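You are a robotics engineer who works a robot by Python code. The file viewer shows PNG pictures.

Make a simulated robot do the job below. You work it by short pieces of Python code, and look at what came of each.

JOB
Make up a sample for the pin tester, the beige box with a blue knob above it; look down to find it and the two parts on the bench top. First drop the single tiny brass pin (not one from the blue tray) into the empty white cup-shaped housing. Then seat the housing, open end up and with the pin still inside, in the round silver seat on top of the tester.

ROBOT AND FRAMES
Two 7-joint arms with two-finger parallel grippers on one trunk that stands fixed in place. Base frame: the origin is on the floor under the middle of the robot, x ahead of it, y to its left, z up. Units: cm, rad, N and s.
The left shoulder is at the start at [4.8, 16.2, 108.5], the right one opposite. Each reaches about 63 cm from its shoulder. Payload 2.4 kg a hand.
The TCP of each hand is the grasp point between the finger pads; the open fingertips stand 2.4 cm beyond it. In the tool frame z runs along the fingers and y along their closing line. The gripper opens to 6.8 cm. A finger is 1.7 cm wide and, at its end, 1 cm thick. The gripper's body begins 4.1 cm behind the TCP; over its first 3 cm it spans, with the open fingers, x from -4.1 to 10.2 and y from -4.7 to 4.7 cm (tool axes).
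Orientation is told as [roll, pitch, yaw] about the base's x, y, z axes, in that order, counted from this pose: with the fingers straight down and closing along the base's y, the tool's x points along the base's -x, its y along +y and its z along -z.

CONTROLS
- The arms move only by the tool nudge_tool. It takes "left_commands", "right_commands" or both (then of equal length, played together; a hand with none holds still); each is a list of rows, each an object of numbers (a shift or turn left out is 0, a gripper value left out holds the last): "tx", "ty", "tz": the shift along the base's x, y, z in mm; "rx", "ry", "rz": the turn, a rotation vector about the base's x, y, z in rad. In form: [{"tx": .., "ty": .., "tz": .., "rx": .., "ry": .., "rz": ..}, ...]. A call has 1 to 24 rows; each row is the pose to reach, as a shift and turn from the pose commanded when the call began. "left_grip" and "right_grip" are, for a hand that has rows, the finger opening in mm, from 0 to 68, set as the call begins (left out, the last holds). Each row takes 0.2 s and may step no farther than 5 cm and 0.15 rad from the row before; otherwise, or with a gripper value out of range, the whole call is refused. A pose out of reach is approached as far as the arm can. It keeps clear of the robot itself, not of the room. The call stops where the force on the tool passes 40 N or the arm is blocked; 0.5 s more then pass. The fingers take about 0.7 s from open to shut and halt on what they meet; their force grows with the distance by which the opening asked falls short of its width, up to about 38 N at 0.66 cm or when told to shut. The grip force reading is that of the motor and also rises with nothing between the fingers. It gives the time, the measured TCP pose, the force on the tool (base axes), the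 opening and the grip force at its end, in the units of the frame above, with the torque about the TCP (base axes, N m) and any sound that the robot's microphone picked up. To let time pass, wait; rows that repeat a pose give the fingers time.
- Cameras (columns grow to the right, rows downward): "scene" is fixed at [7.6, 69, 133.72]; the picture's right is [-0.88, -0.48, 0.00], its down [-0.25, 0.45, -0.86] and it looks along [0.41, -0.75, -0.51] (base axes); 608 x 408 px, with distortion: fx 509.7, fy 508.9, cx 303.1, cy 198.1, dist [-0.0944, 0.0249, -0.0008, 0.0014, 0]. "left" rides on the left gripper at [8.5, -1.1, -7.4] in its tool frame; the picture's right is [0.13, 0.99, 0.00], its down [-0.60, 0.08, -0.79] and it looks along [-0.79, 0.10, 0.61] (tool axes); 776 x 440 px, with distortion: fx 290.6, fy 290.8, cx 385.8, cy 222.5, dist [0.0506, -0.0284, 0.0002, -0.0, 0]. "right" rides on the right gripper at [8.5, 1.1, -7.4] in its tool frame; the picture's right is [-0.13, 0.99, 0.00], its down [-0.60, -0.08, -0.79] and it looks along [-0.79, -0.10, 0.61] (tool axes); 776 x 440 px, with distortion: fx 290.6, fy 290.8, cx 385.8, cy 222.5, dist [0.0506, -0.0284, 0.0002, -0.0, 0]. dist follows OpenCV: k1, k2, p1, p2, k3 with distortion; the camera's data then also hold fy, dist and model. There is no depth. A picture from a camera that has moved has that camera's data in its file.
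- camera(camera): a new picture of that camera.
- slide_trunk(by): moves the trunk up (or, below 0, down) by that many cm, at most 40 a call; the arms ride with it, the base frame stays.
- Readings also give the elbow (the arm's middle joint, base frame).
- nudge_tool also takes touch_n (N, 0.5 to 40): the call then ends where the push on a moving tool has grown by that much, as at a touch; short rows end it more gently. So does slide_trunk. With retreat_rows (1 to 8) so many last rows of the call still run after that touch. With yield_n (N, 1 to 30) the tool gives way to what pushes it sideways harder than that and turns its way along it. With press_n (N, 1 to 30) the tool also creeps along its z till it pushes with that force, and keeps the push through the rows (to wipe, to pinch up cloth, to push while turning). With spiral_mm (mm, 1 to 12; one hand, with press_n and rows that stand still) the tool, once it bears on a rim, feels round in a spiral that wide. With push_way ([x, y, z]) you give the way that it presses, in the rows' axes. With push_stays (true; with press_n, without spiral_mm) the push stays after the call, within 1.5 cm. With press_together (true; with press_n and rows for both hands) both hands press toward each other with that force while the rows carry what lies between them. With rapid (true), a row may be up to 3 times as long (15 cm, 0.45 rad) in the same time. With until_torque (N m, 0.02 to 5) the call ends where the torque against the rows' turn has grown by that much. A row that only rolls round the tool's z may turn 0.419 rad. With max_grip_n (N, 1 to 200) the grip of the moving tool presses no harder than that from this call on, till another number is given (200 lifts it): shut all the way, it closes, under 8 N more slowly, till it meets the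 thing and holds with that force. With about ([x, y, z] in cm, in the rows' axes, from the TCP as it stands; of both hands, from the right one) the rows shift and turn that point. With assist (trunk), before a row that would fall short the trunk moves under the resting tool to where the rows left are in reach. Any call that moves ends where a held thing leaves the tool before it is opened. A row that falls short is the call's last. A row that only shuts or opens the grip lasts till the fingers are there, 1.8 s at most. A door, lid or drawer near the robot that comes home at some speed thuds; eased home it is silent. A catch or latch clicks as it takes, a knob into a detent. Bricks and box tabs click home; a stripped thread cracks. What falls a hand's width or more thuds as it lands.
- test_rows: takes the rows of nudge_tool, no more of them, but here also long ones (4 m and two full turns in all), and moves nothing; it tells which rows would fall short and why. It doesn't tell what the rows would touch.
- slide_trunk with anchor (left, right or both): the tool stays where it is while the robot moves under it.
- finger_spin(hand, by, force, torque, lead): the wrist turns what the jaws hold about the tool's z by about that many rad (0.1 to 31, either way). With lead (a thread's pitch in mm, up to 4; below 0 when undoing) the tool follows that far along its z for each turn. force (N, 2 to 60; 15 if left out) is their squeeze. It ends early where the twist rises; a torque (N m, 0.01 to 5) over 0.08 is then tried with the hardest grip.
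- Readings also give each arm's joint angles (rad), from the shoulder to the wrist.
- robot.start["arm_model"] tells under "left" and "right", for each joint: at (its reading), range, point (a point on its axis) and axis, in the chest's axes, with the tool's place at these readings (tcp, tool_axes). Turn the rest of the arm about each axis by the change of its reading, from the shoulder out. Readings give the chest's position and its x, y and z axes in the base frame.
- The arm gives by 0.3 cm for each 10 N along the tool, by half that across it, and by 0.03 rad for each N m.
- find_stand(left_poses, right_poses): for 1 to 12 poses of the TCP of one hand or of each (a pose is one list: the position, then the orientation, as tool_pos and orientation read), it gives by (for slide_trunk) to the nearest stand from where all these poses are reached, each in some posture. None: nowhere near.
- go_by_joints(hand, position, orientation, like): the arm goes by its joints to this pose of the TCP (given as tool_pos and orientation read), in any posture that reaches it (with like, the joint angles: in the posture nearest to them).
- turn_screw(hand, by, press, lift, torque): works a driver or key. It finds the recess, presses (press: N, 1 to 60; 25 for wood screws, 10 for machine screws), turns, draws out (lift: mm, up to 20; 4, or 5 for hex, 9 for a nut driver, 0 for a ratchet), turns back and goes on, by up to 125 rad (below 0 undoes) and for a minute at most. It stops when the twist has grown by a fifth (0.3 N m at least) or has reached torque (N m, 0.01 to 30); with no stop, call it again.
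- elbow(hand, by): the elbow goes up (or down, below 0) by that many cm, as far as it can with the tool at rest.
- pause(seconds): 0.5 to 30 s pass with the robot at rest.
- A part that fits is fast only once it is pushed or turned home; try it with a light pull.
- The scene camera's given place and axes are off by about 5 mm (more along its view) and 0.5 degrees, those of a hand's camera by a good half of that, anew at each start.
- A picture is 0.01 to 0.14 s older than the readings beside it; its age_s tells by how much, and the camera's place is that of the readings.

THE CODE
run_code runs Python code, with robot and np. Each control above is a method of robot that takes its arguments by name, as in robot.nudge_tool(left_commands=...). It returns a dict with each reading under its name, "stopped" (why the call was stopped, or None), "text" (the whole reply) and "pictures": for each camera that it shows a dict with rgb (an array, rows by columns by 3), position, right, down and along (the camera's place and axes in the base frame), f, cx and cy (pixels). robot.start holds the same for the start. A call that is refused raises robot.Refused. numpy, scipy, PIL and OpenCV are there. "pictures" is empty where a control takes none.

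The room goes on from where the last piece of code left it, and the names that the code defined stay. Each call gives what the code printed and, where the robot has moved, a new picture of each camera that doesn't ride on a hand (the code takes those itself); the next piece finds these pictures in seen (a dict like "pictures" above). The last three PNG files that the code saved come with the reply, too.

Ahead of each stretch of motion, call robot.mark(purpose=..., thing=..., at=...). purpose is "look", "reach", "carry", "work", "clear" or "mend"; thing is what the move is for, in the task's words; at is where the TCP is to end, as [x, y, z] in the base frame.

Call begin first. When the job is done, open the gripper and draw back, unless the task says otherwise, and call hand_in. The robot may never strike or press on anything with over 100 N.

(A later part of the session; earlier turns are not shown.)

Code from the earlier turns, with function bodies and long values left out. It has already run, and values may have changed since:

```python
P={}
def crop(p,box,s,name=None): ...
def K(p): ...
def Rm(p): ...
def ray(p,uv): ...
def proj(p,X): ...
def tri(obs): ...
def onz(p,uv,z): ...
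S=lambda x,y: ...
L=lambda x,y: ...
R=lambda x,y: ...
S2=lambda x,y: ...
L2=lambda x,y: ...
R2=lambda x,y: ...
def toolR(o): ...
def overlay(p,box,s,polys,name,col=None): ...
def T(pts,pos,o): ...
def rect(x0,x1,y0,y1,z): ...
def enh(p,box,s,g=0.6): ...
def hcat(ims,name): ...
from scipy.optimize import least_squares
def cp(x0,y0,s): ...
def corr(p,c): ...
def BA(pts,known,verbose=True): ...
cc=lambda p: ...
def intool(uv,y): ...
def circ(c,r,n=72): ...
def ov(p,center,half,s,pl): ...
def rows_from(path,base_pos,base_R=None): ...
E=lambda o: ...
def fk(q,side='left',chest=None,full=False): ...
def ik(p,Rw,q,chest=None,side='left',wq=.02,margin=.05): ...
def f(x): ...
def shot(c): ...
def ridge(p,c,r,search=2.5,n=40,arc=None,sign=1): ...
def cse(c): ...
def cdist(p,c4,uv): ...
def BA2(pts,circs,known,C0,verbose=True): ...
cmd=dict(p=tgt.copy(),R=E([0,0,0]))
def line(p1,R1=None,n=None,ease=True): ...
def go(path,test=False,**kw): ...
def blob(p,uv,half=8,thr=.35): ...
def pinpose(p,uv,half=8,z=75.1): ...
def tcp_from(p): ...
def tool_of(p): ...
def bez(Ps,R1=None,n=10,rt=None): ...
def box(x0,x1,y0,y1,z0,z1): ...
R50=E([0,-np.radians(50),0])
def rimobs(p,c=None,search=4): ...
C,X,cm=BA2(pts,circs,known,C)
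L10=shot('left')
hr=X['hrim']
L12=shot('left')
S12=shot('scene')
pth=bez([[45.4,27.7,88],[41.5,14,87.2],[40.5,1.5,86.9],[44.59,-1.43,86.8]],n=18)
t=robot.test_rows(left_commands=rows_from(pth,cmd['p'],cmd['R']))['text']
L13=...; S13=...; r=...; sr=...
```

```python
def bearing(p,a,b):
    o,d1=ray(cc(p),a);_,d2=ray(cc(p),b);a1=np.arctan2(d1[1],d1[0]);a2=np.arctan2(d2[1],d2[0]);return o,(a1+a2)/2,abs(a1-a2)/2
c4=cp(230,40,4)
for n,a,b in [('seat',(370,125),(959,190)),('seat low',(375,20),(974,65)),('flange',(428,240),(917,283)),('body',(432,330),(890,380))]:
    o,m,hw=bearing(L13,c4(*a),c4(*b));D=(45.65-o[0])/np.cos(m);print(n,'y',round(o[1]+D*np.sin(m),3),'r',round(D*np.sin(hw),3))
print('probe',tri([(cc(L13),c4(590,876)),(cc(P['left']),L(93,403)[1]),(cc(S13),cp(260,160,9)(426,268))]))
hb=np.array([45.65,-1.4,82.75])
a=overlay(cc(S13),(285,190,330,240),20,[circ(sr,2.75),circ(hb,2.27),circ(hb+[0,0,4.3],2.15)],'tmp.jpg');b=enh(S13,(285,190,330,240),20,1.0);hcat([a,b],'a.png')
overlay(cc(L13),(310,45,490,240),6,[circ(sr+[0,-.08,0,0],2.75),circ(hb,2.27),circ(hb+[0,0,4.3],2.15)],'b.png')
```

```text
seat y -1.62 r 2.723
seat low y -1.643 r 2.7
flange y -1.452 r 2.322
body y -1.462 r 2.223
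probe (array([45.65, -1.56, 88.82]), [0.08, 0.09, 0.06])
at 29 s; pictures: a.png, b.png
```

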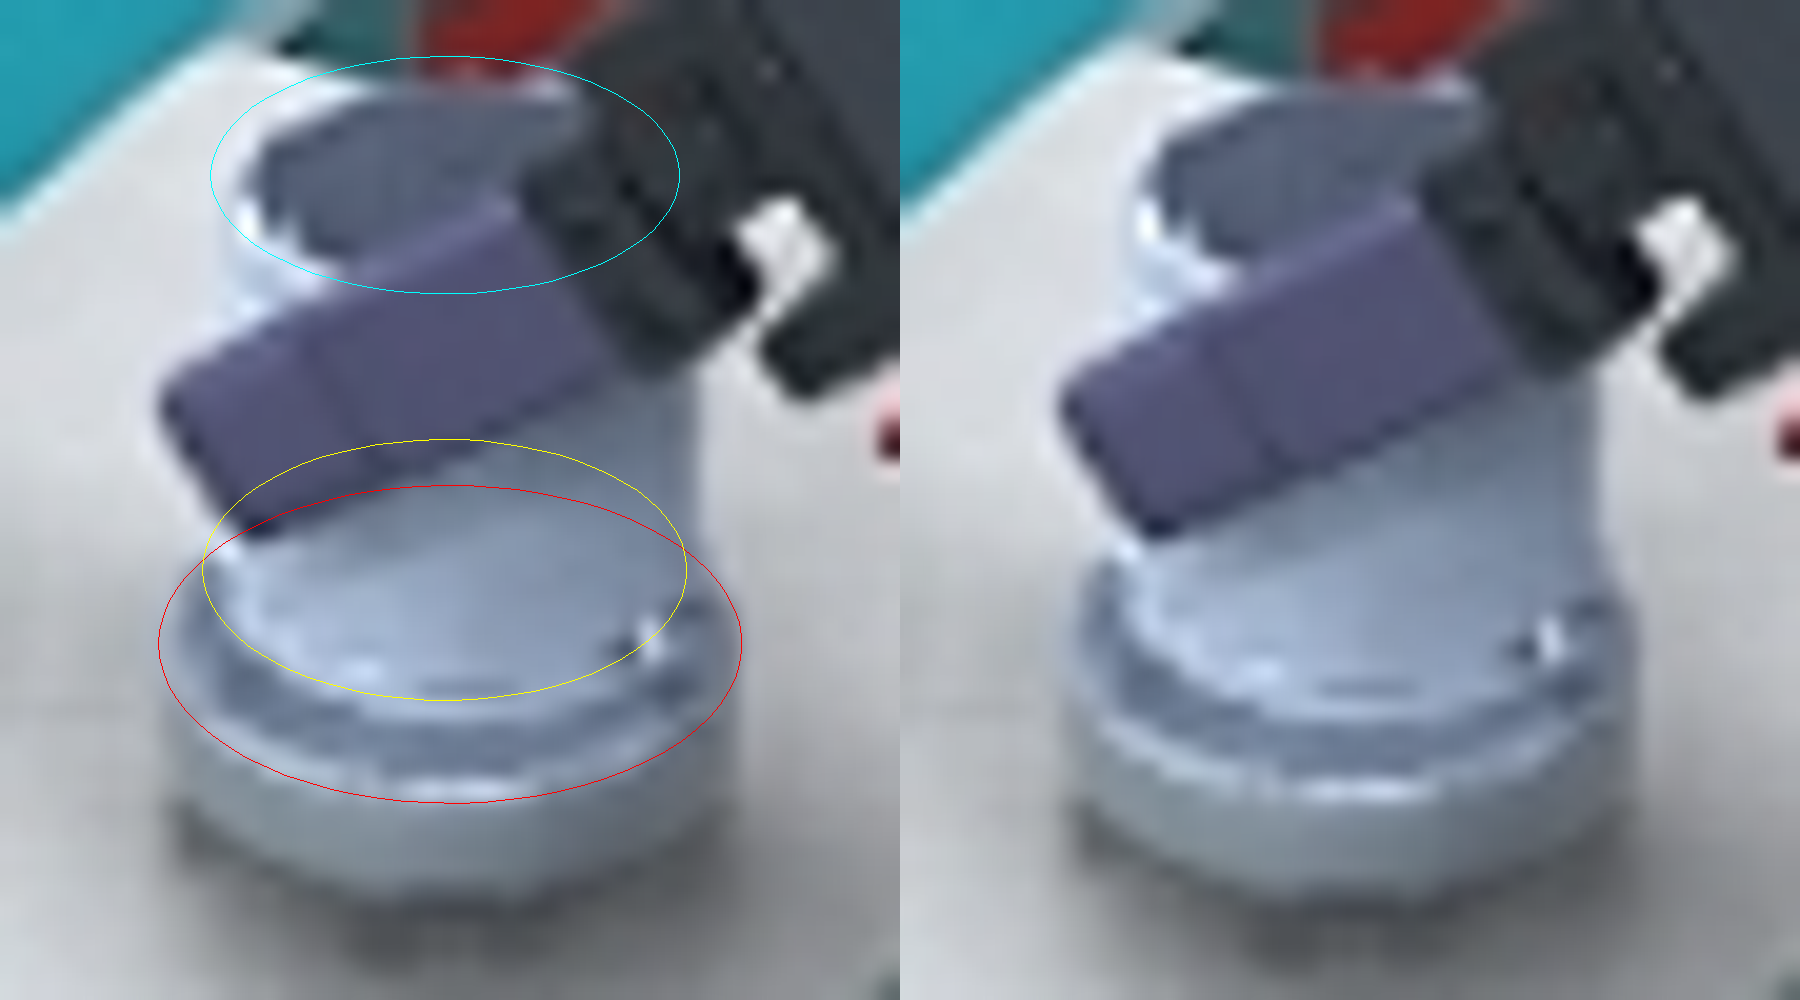

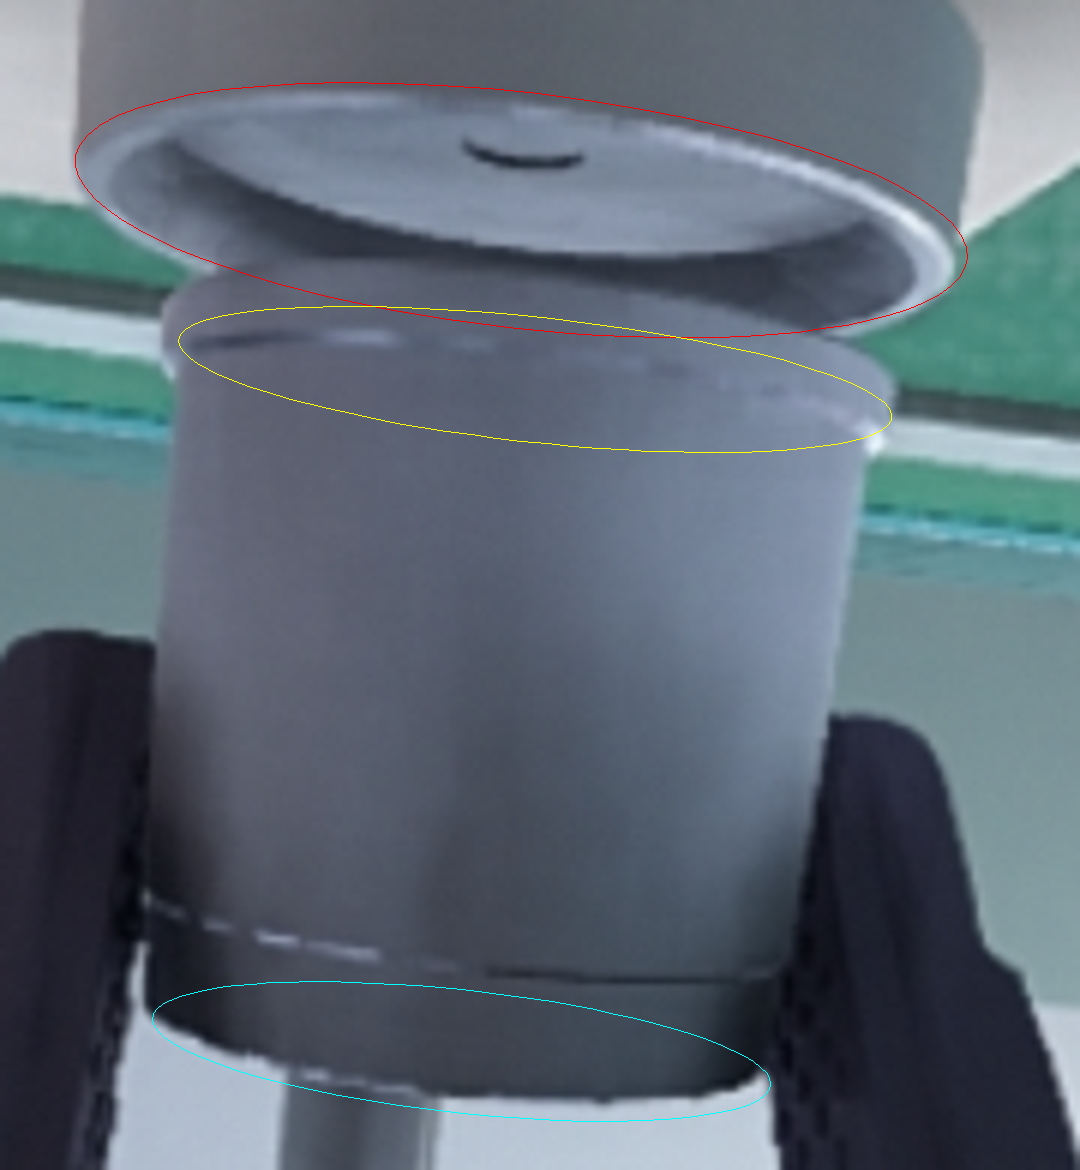

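```python
x,y=44.59+.18,-1.43-.17
pth=[(np.array([44.70,-1.54,86.7]),R50),(np.array([x,y,86.5]),R50)]+[(np.array([x,y,z]),R50) for z in (86.25,86.0,85.8,85.6,85.45,85.3,85.15,85.0,84.85)]
robot.mark(purpose='carry',thing='white housing',at=[44.8,-1.55,85.3])
r=go(pth,touch_n=3)
L14=shot('left');S14=shot('scene');print(tool_of(L14)[0])
enh(L14,(300,45,500,260),5,.9).save('b.png');enh(S14,(275,180,340,245),14,1).save('a.png')
```

```text
t: 30.8
left_tool_pos: [44.62, -1.5, 85.58]
left_orientation: [-0.006, -0.871, 0.004]
left_contact_force: [-0.3, 0.2, 0.2]
left_ft_torque: [-0.01, -0.01, 0.02]
left_grip_width: 4.36
left_grasp_force: 11.3
left_joint angles: [0.859, 0.173, -1.096, 1.702, -0.037, -1.484, 1.107]
left_elbow: [21.62, 17.93, 91.67]
left joints allow a turn about the tool's z of: [4.887, -1.92]
stopped in row 9 (left hand): the force on the tool changed by as much as was asked; the commanded pose now lies on the row's line, as far along as the tool got | stopped: stopped in row 9 (left hand): the force on the tool changed by as much as was asked; the commanded pose now lies on the row's line, as far along as the tool got
[44.88844786 -1.54340093 85.53631359]
at 31 s; pictures: scene, b.png, a.png
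```

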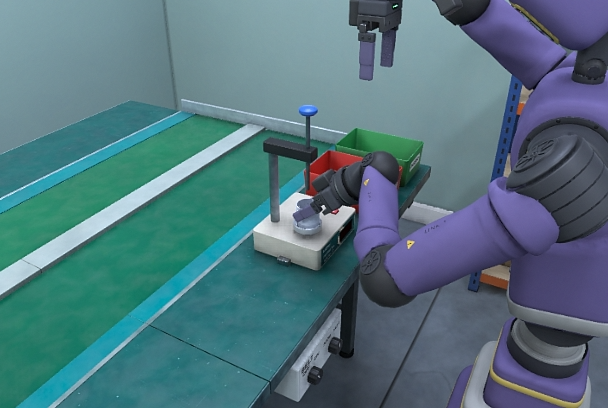

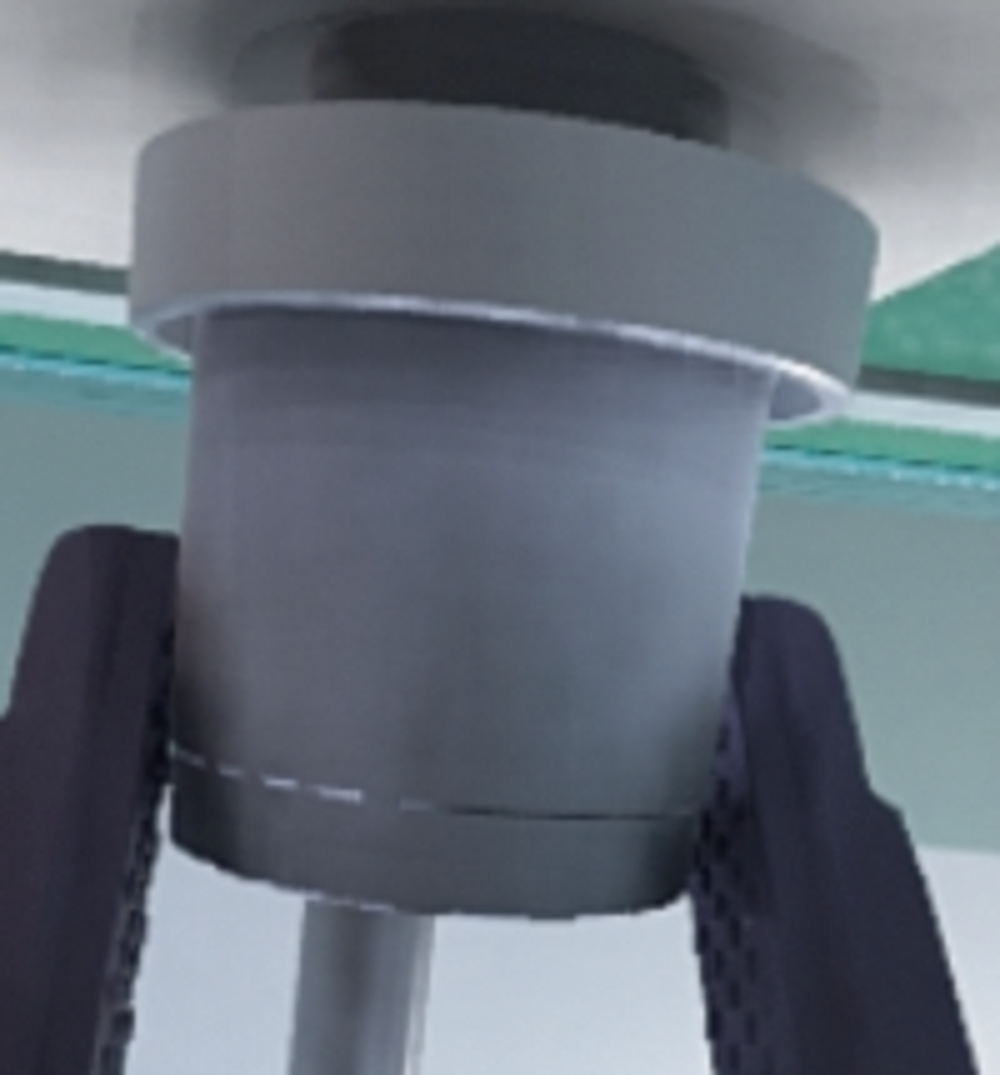

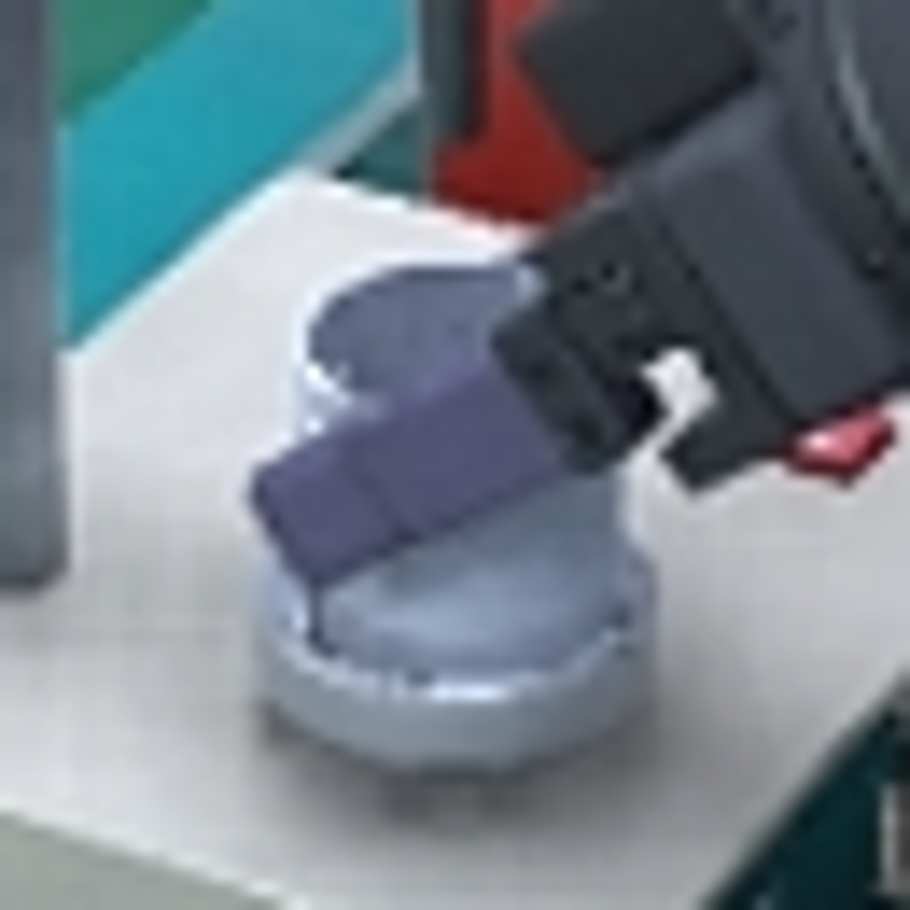

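```python
cmd['p']=np.array([x,y,85.6])
pth=bez([[39.5,-1.6,89.5],[37.5,0,90.5],[39.5,15,90.5]],n=12)
print([p.round(1).tolist() for p,_ in pth])
t=robot.test_rows(left_commands=rows_from(pth,cmd['p'],cmd['R']))['text'];print(t)
robot.mark(purpose='clear',thing='white housing',at=[39.5,15,90.5])
r=go([(cmd['p'].copy(),R50)],left_grip=62)
L15=shot('left')
if 'every row' in t and r['left_grip_width']>5.8:
    r=go(pth)
L16=shot('left');S16=shot('scene');R16=shot('right')
hcat([enh(L15,(300,45,500,260),4,.9),enh(S16,(275,180,340,245),13,1)],'a.png')
enh(R16,(345,55,415,135),12,1).save('b.png');crop(L16,(0,0,776,440),2,'c.png')
```

```text
[[44.5, -1.6, 85.8], [43.6, -1.6, 86.5], [42.2, -1.4, 87.5], [40.5, -0.6, 88.7], [39.3, 1.5, 89.6], [38.8, 4.2, 90.1], [38.8, 7.0, 90.3], [38.9, 9.6, 90.4], [39.1, 11.8, 90.5], [39.3, 13.6, 90.5], [39.5, 14.6, 90.5], [39.5, 15.0, 90.5]]
every row is in reach
t: 31.6
left_tool_pos: [44.61, -1.47, 85.59]
left_orientation: [-0.006, -0.871, 0.004]
left_contact_force: [-0.4, -0.3, -0.7]
left_mean force: [-0.02, 0.02, -0.1]
left_ft_torque: [-0.01, -0.01, 0.04]
left_grip_width: 6.16
left_grasp_force: 0.2
left_joint angles: [0.859, 0.173, -1.094, 1.703, -0.035, -1.485, 1.107]
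left_elbow: [21.85, 18.1, 91.79]
left joints allow a turn about the tool's z of: [4.887, -1.92] | stopped: None
t: 35.2
left_tool_pos: [39.5, 14.9, 90.58]
left_orientation: [-0.008, -0.871, 0.004]
left_contact_force: [-0.1, -0.7, 0.3]
left_ft_torque: [0.02, -0.01, -0.01]
left_grip_width: 6.16
left_grasp_force: 0.1
left_joint angles: [0.642, 0.846, -0.738, 2.347, 0.3, -1.485, 1.011]
left_elbow: [15.28, 33.03, 94.64]
left joints allow a turn about the tool's z of: [5.061, -2.967] | stopped: None
at 35 s; pictures: scene, a.png, b.png, c.png
```

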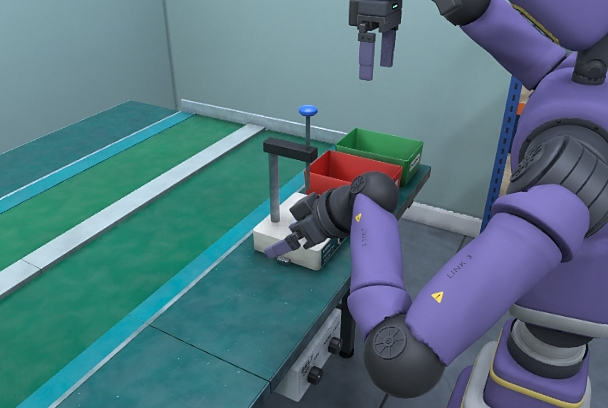

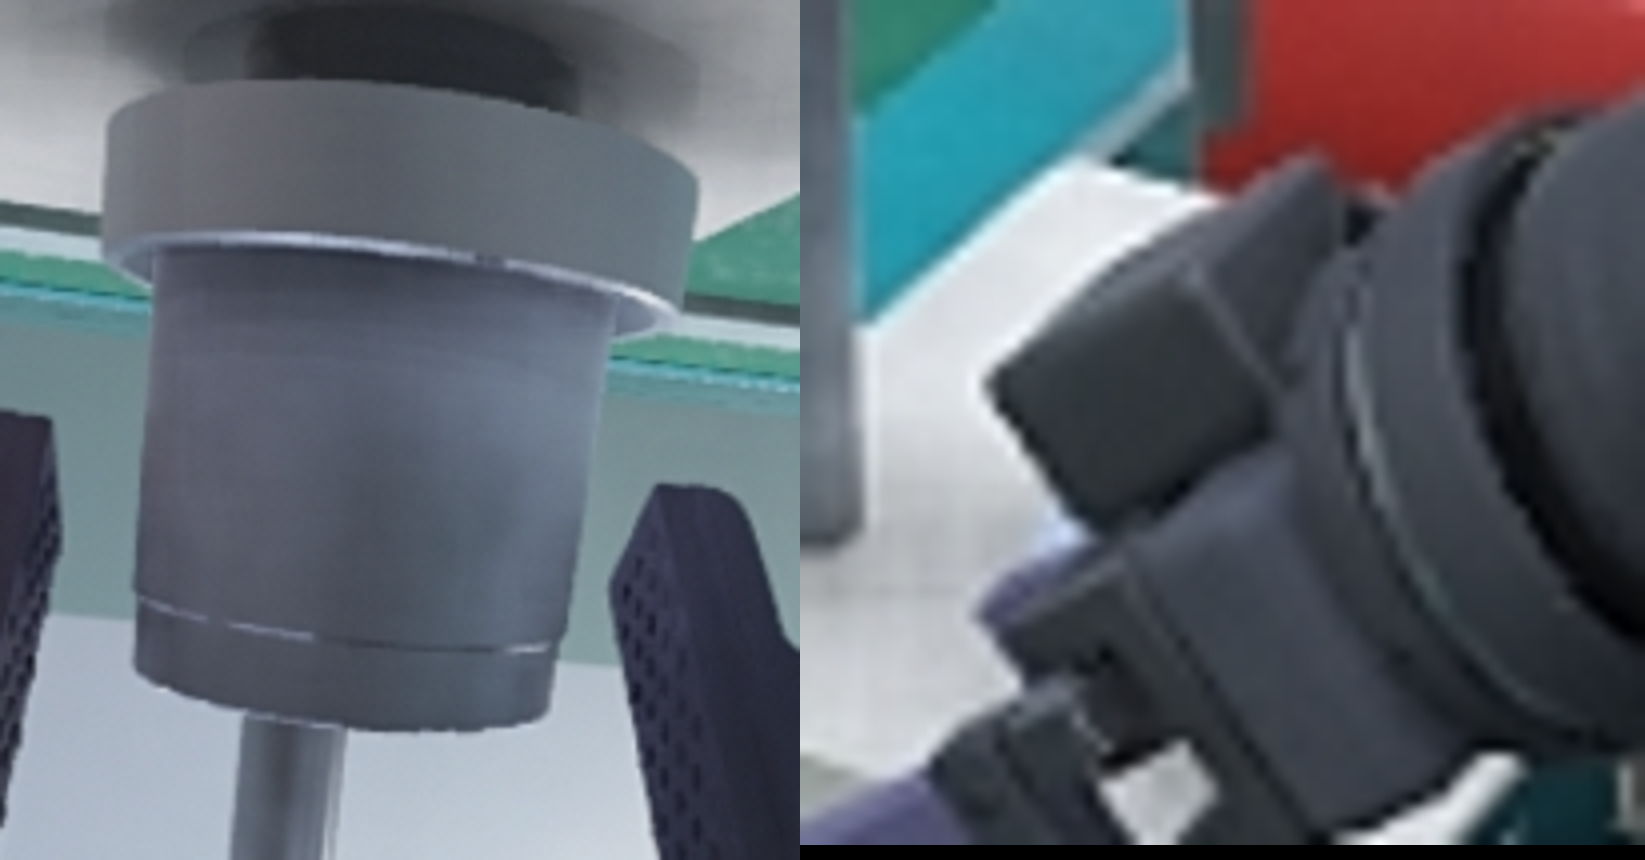

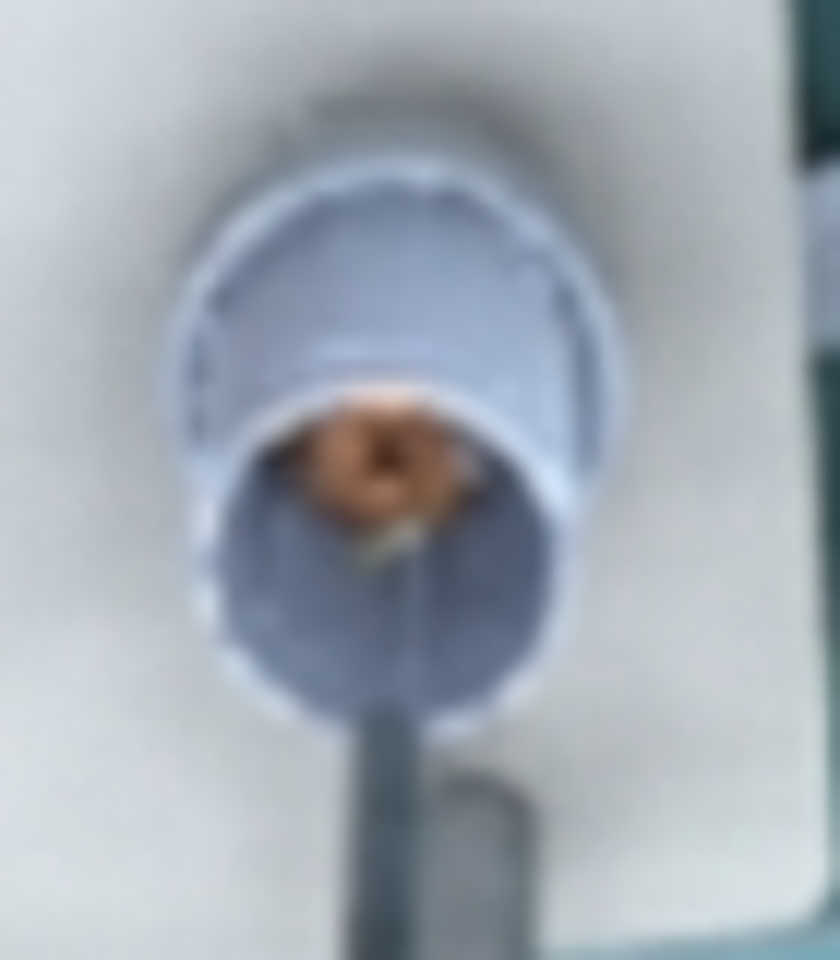

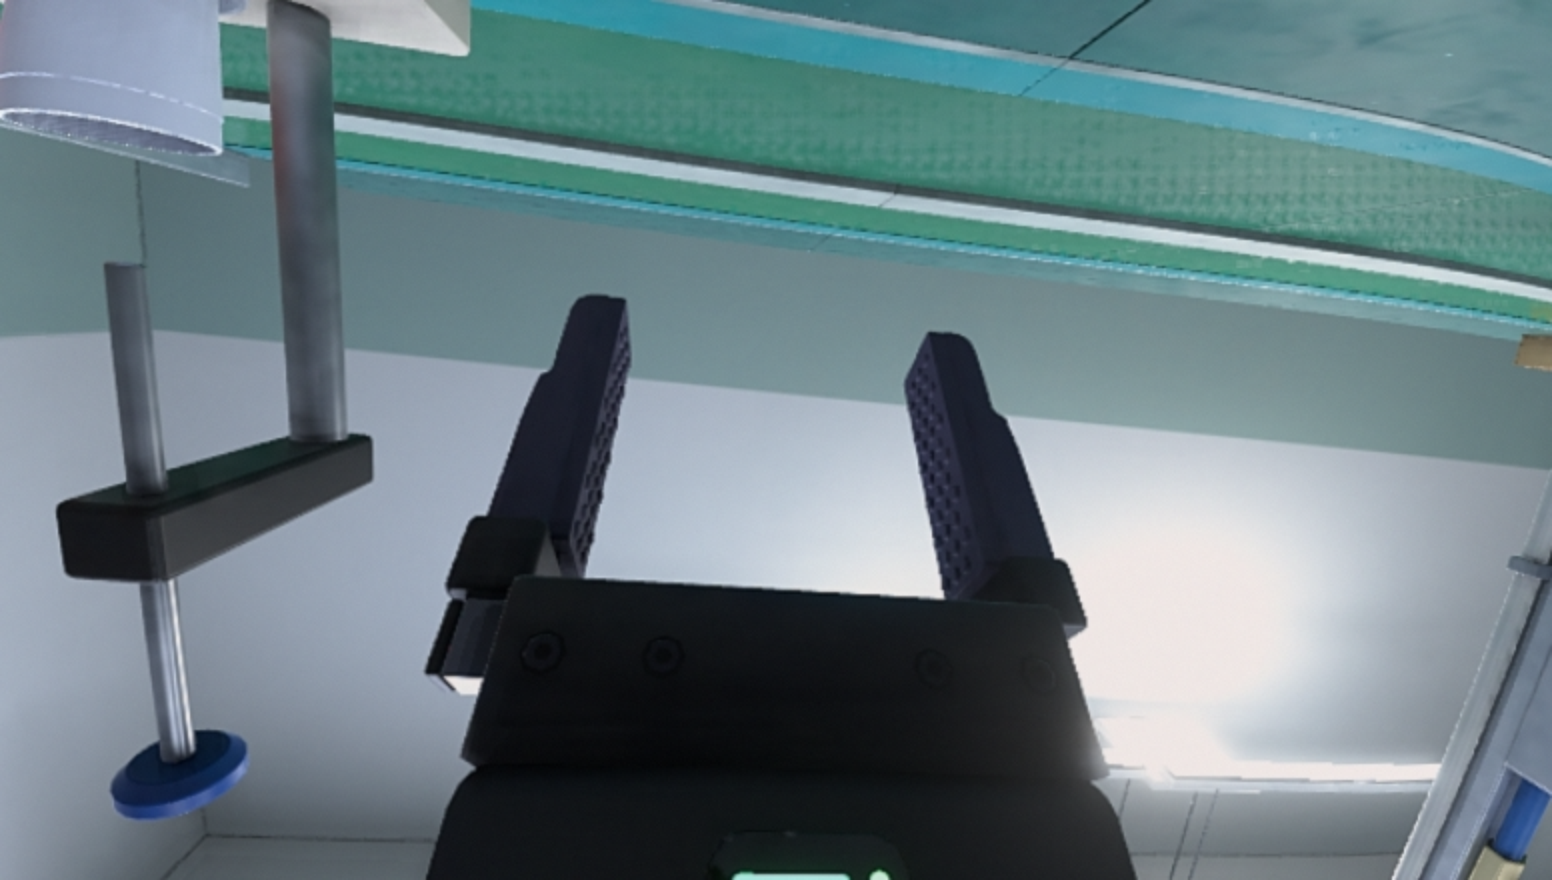

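```python
c=np.array([45.68,-1.56,85.65])
o1=ridge(R16,c,2.07,2.5)
o2=np.array([cp(0,0,2)(*q) for q in [(3,118),(20,111),(60,112),(120,120),(180,135),(215,148),(200,154),(150,150),(80,139),(30,128)]])
s=least_squares(lambda v:np.r_[cdist(cc(R16),np.r_[v,2.07],o1),cdist(cc(L16),np.r_[v,2.07],o2)],c,loss='soft_l1')
print('rim',s.x.round(2),'bottom',round(s.x[2]-4.3,2),'seat',sr.round(2),'rms',np.sqrt((s.fun**2).mean()).round(2))
hcat([overlay(cc(R16),(345,55,415,135),9,[circ(s.x,2.07),circ(sr,sr[3])],'tmp.jpg'),overlay(cc(L16),(0,0,140,140),5,[circ(s.x,2.07),[X['probe']]],'tmp.jpg')],'a.png')
```

```text
rim [45.61 -1.6  85.72] bottom 81.42 seat [45.65 -1.51 81.87  2.62] rms 0.72
at 35 s; pictures: a.png
```

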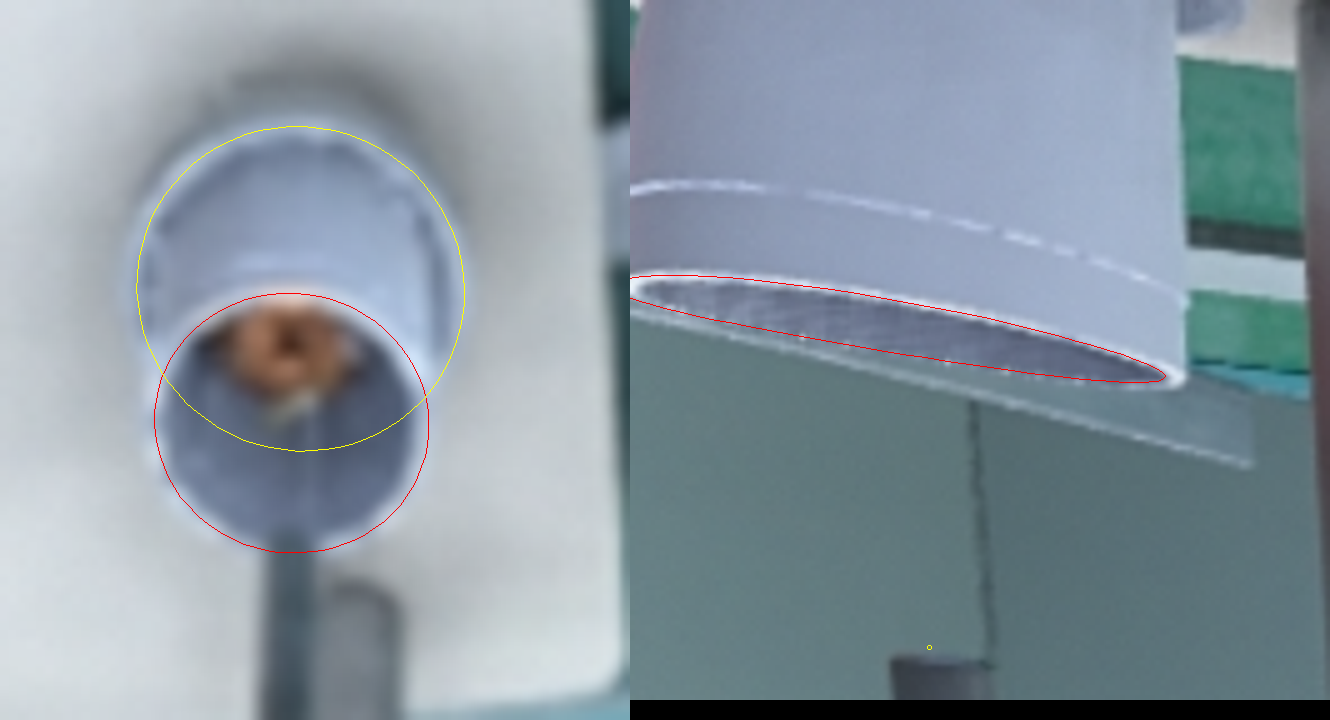

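Request:
hand_in()

```text
Handed in.
```

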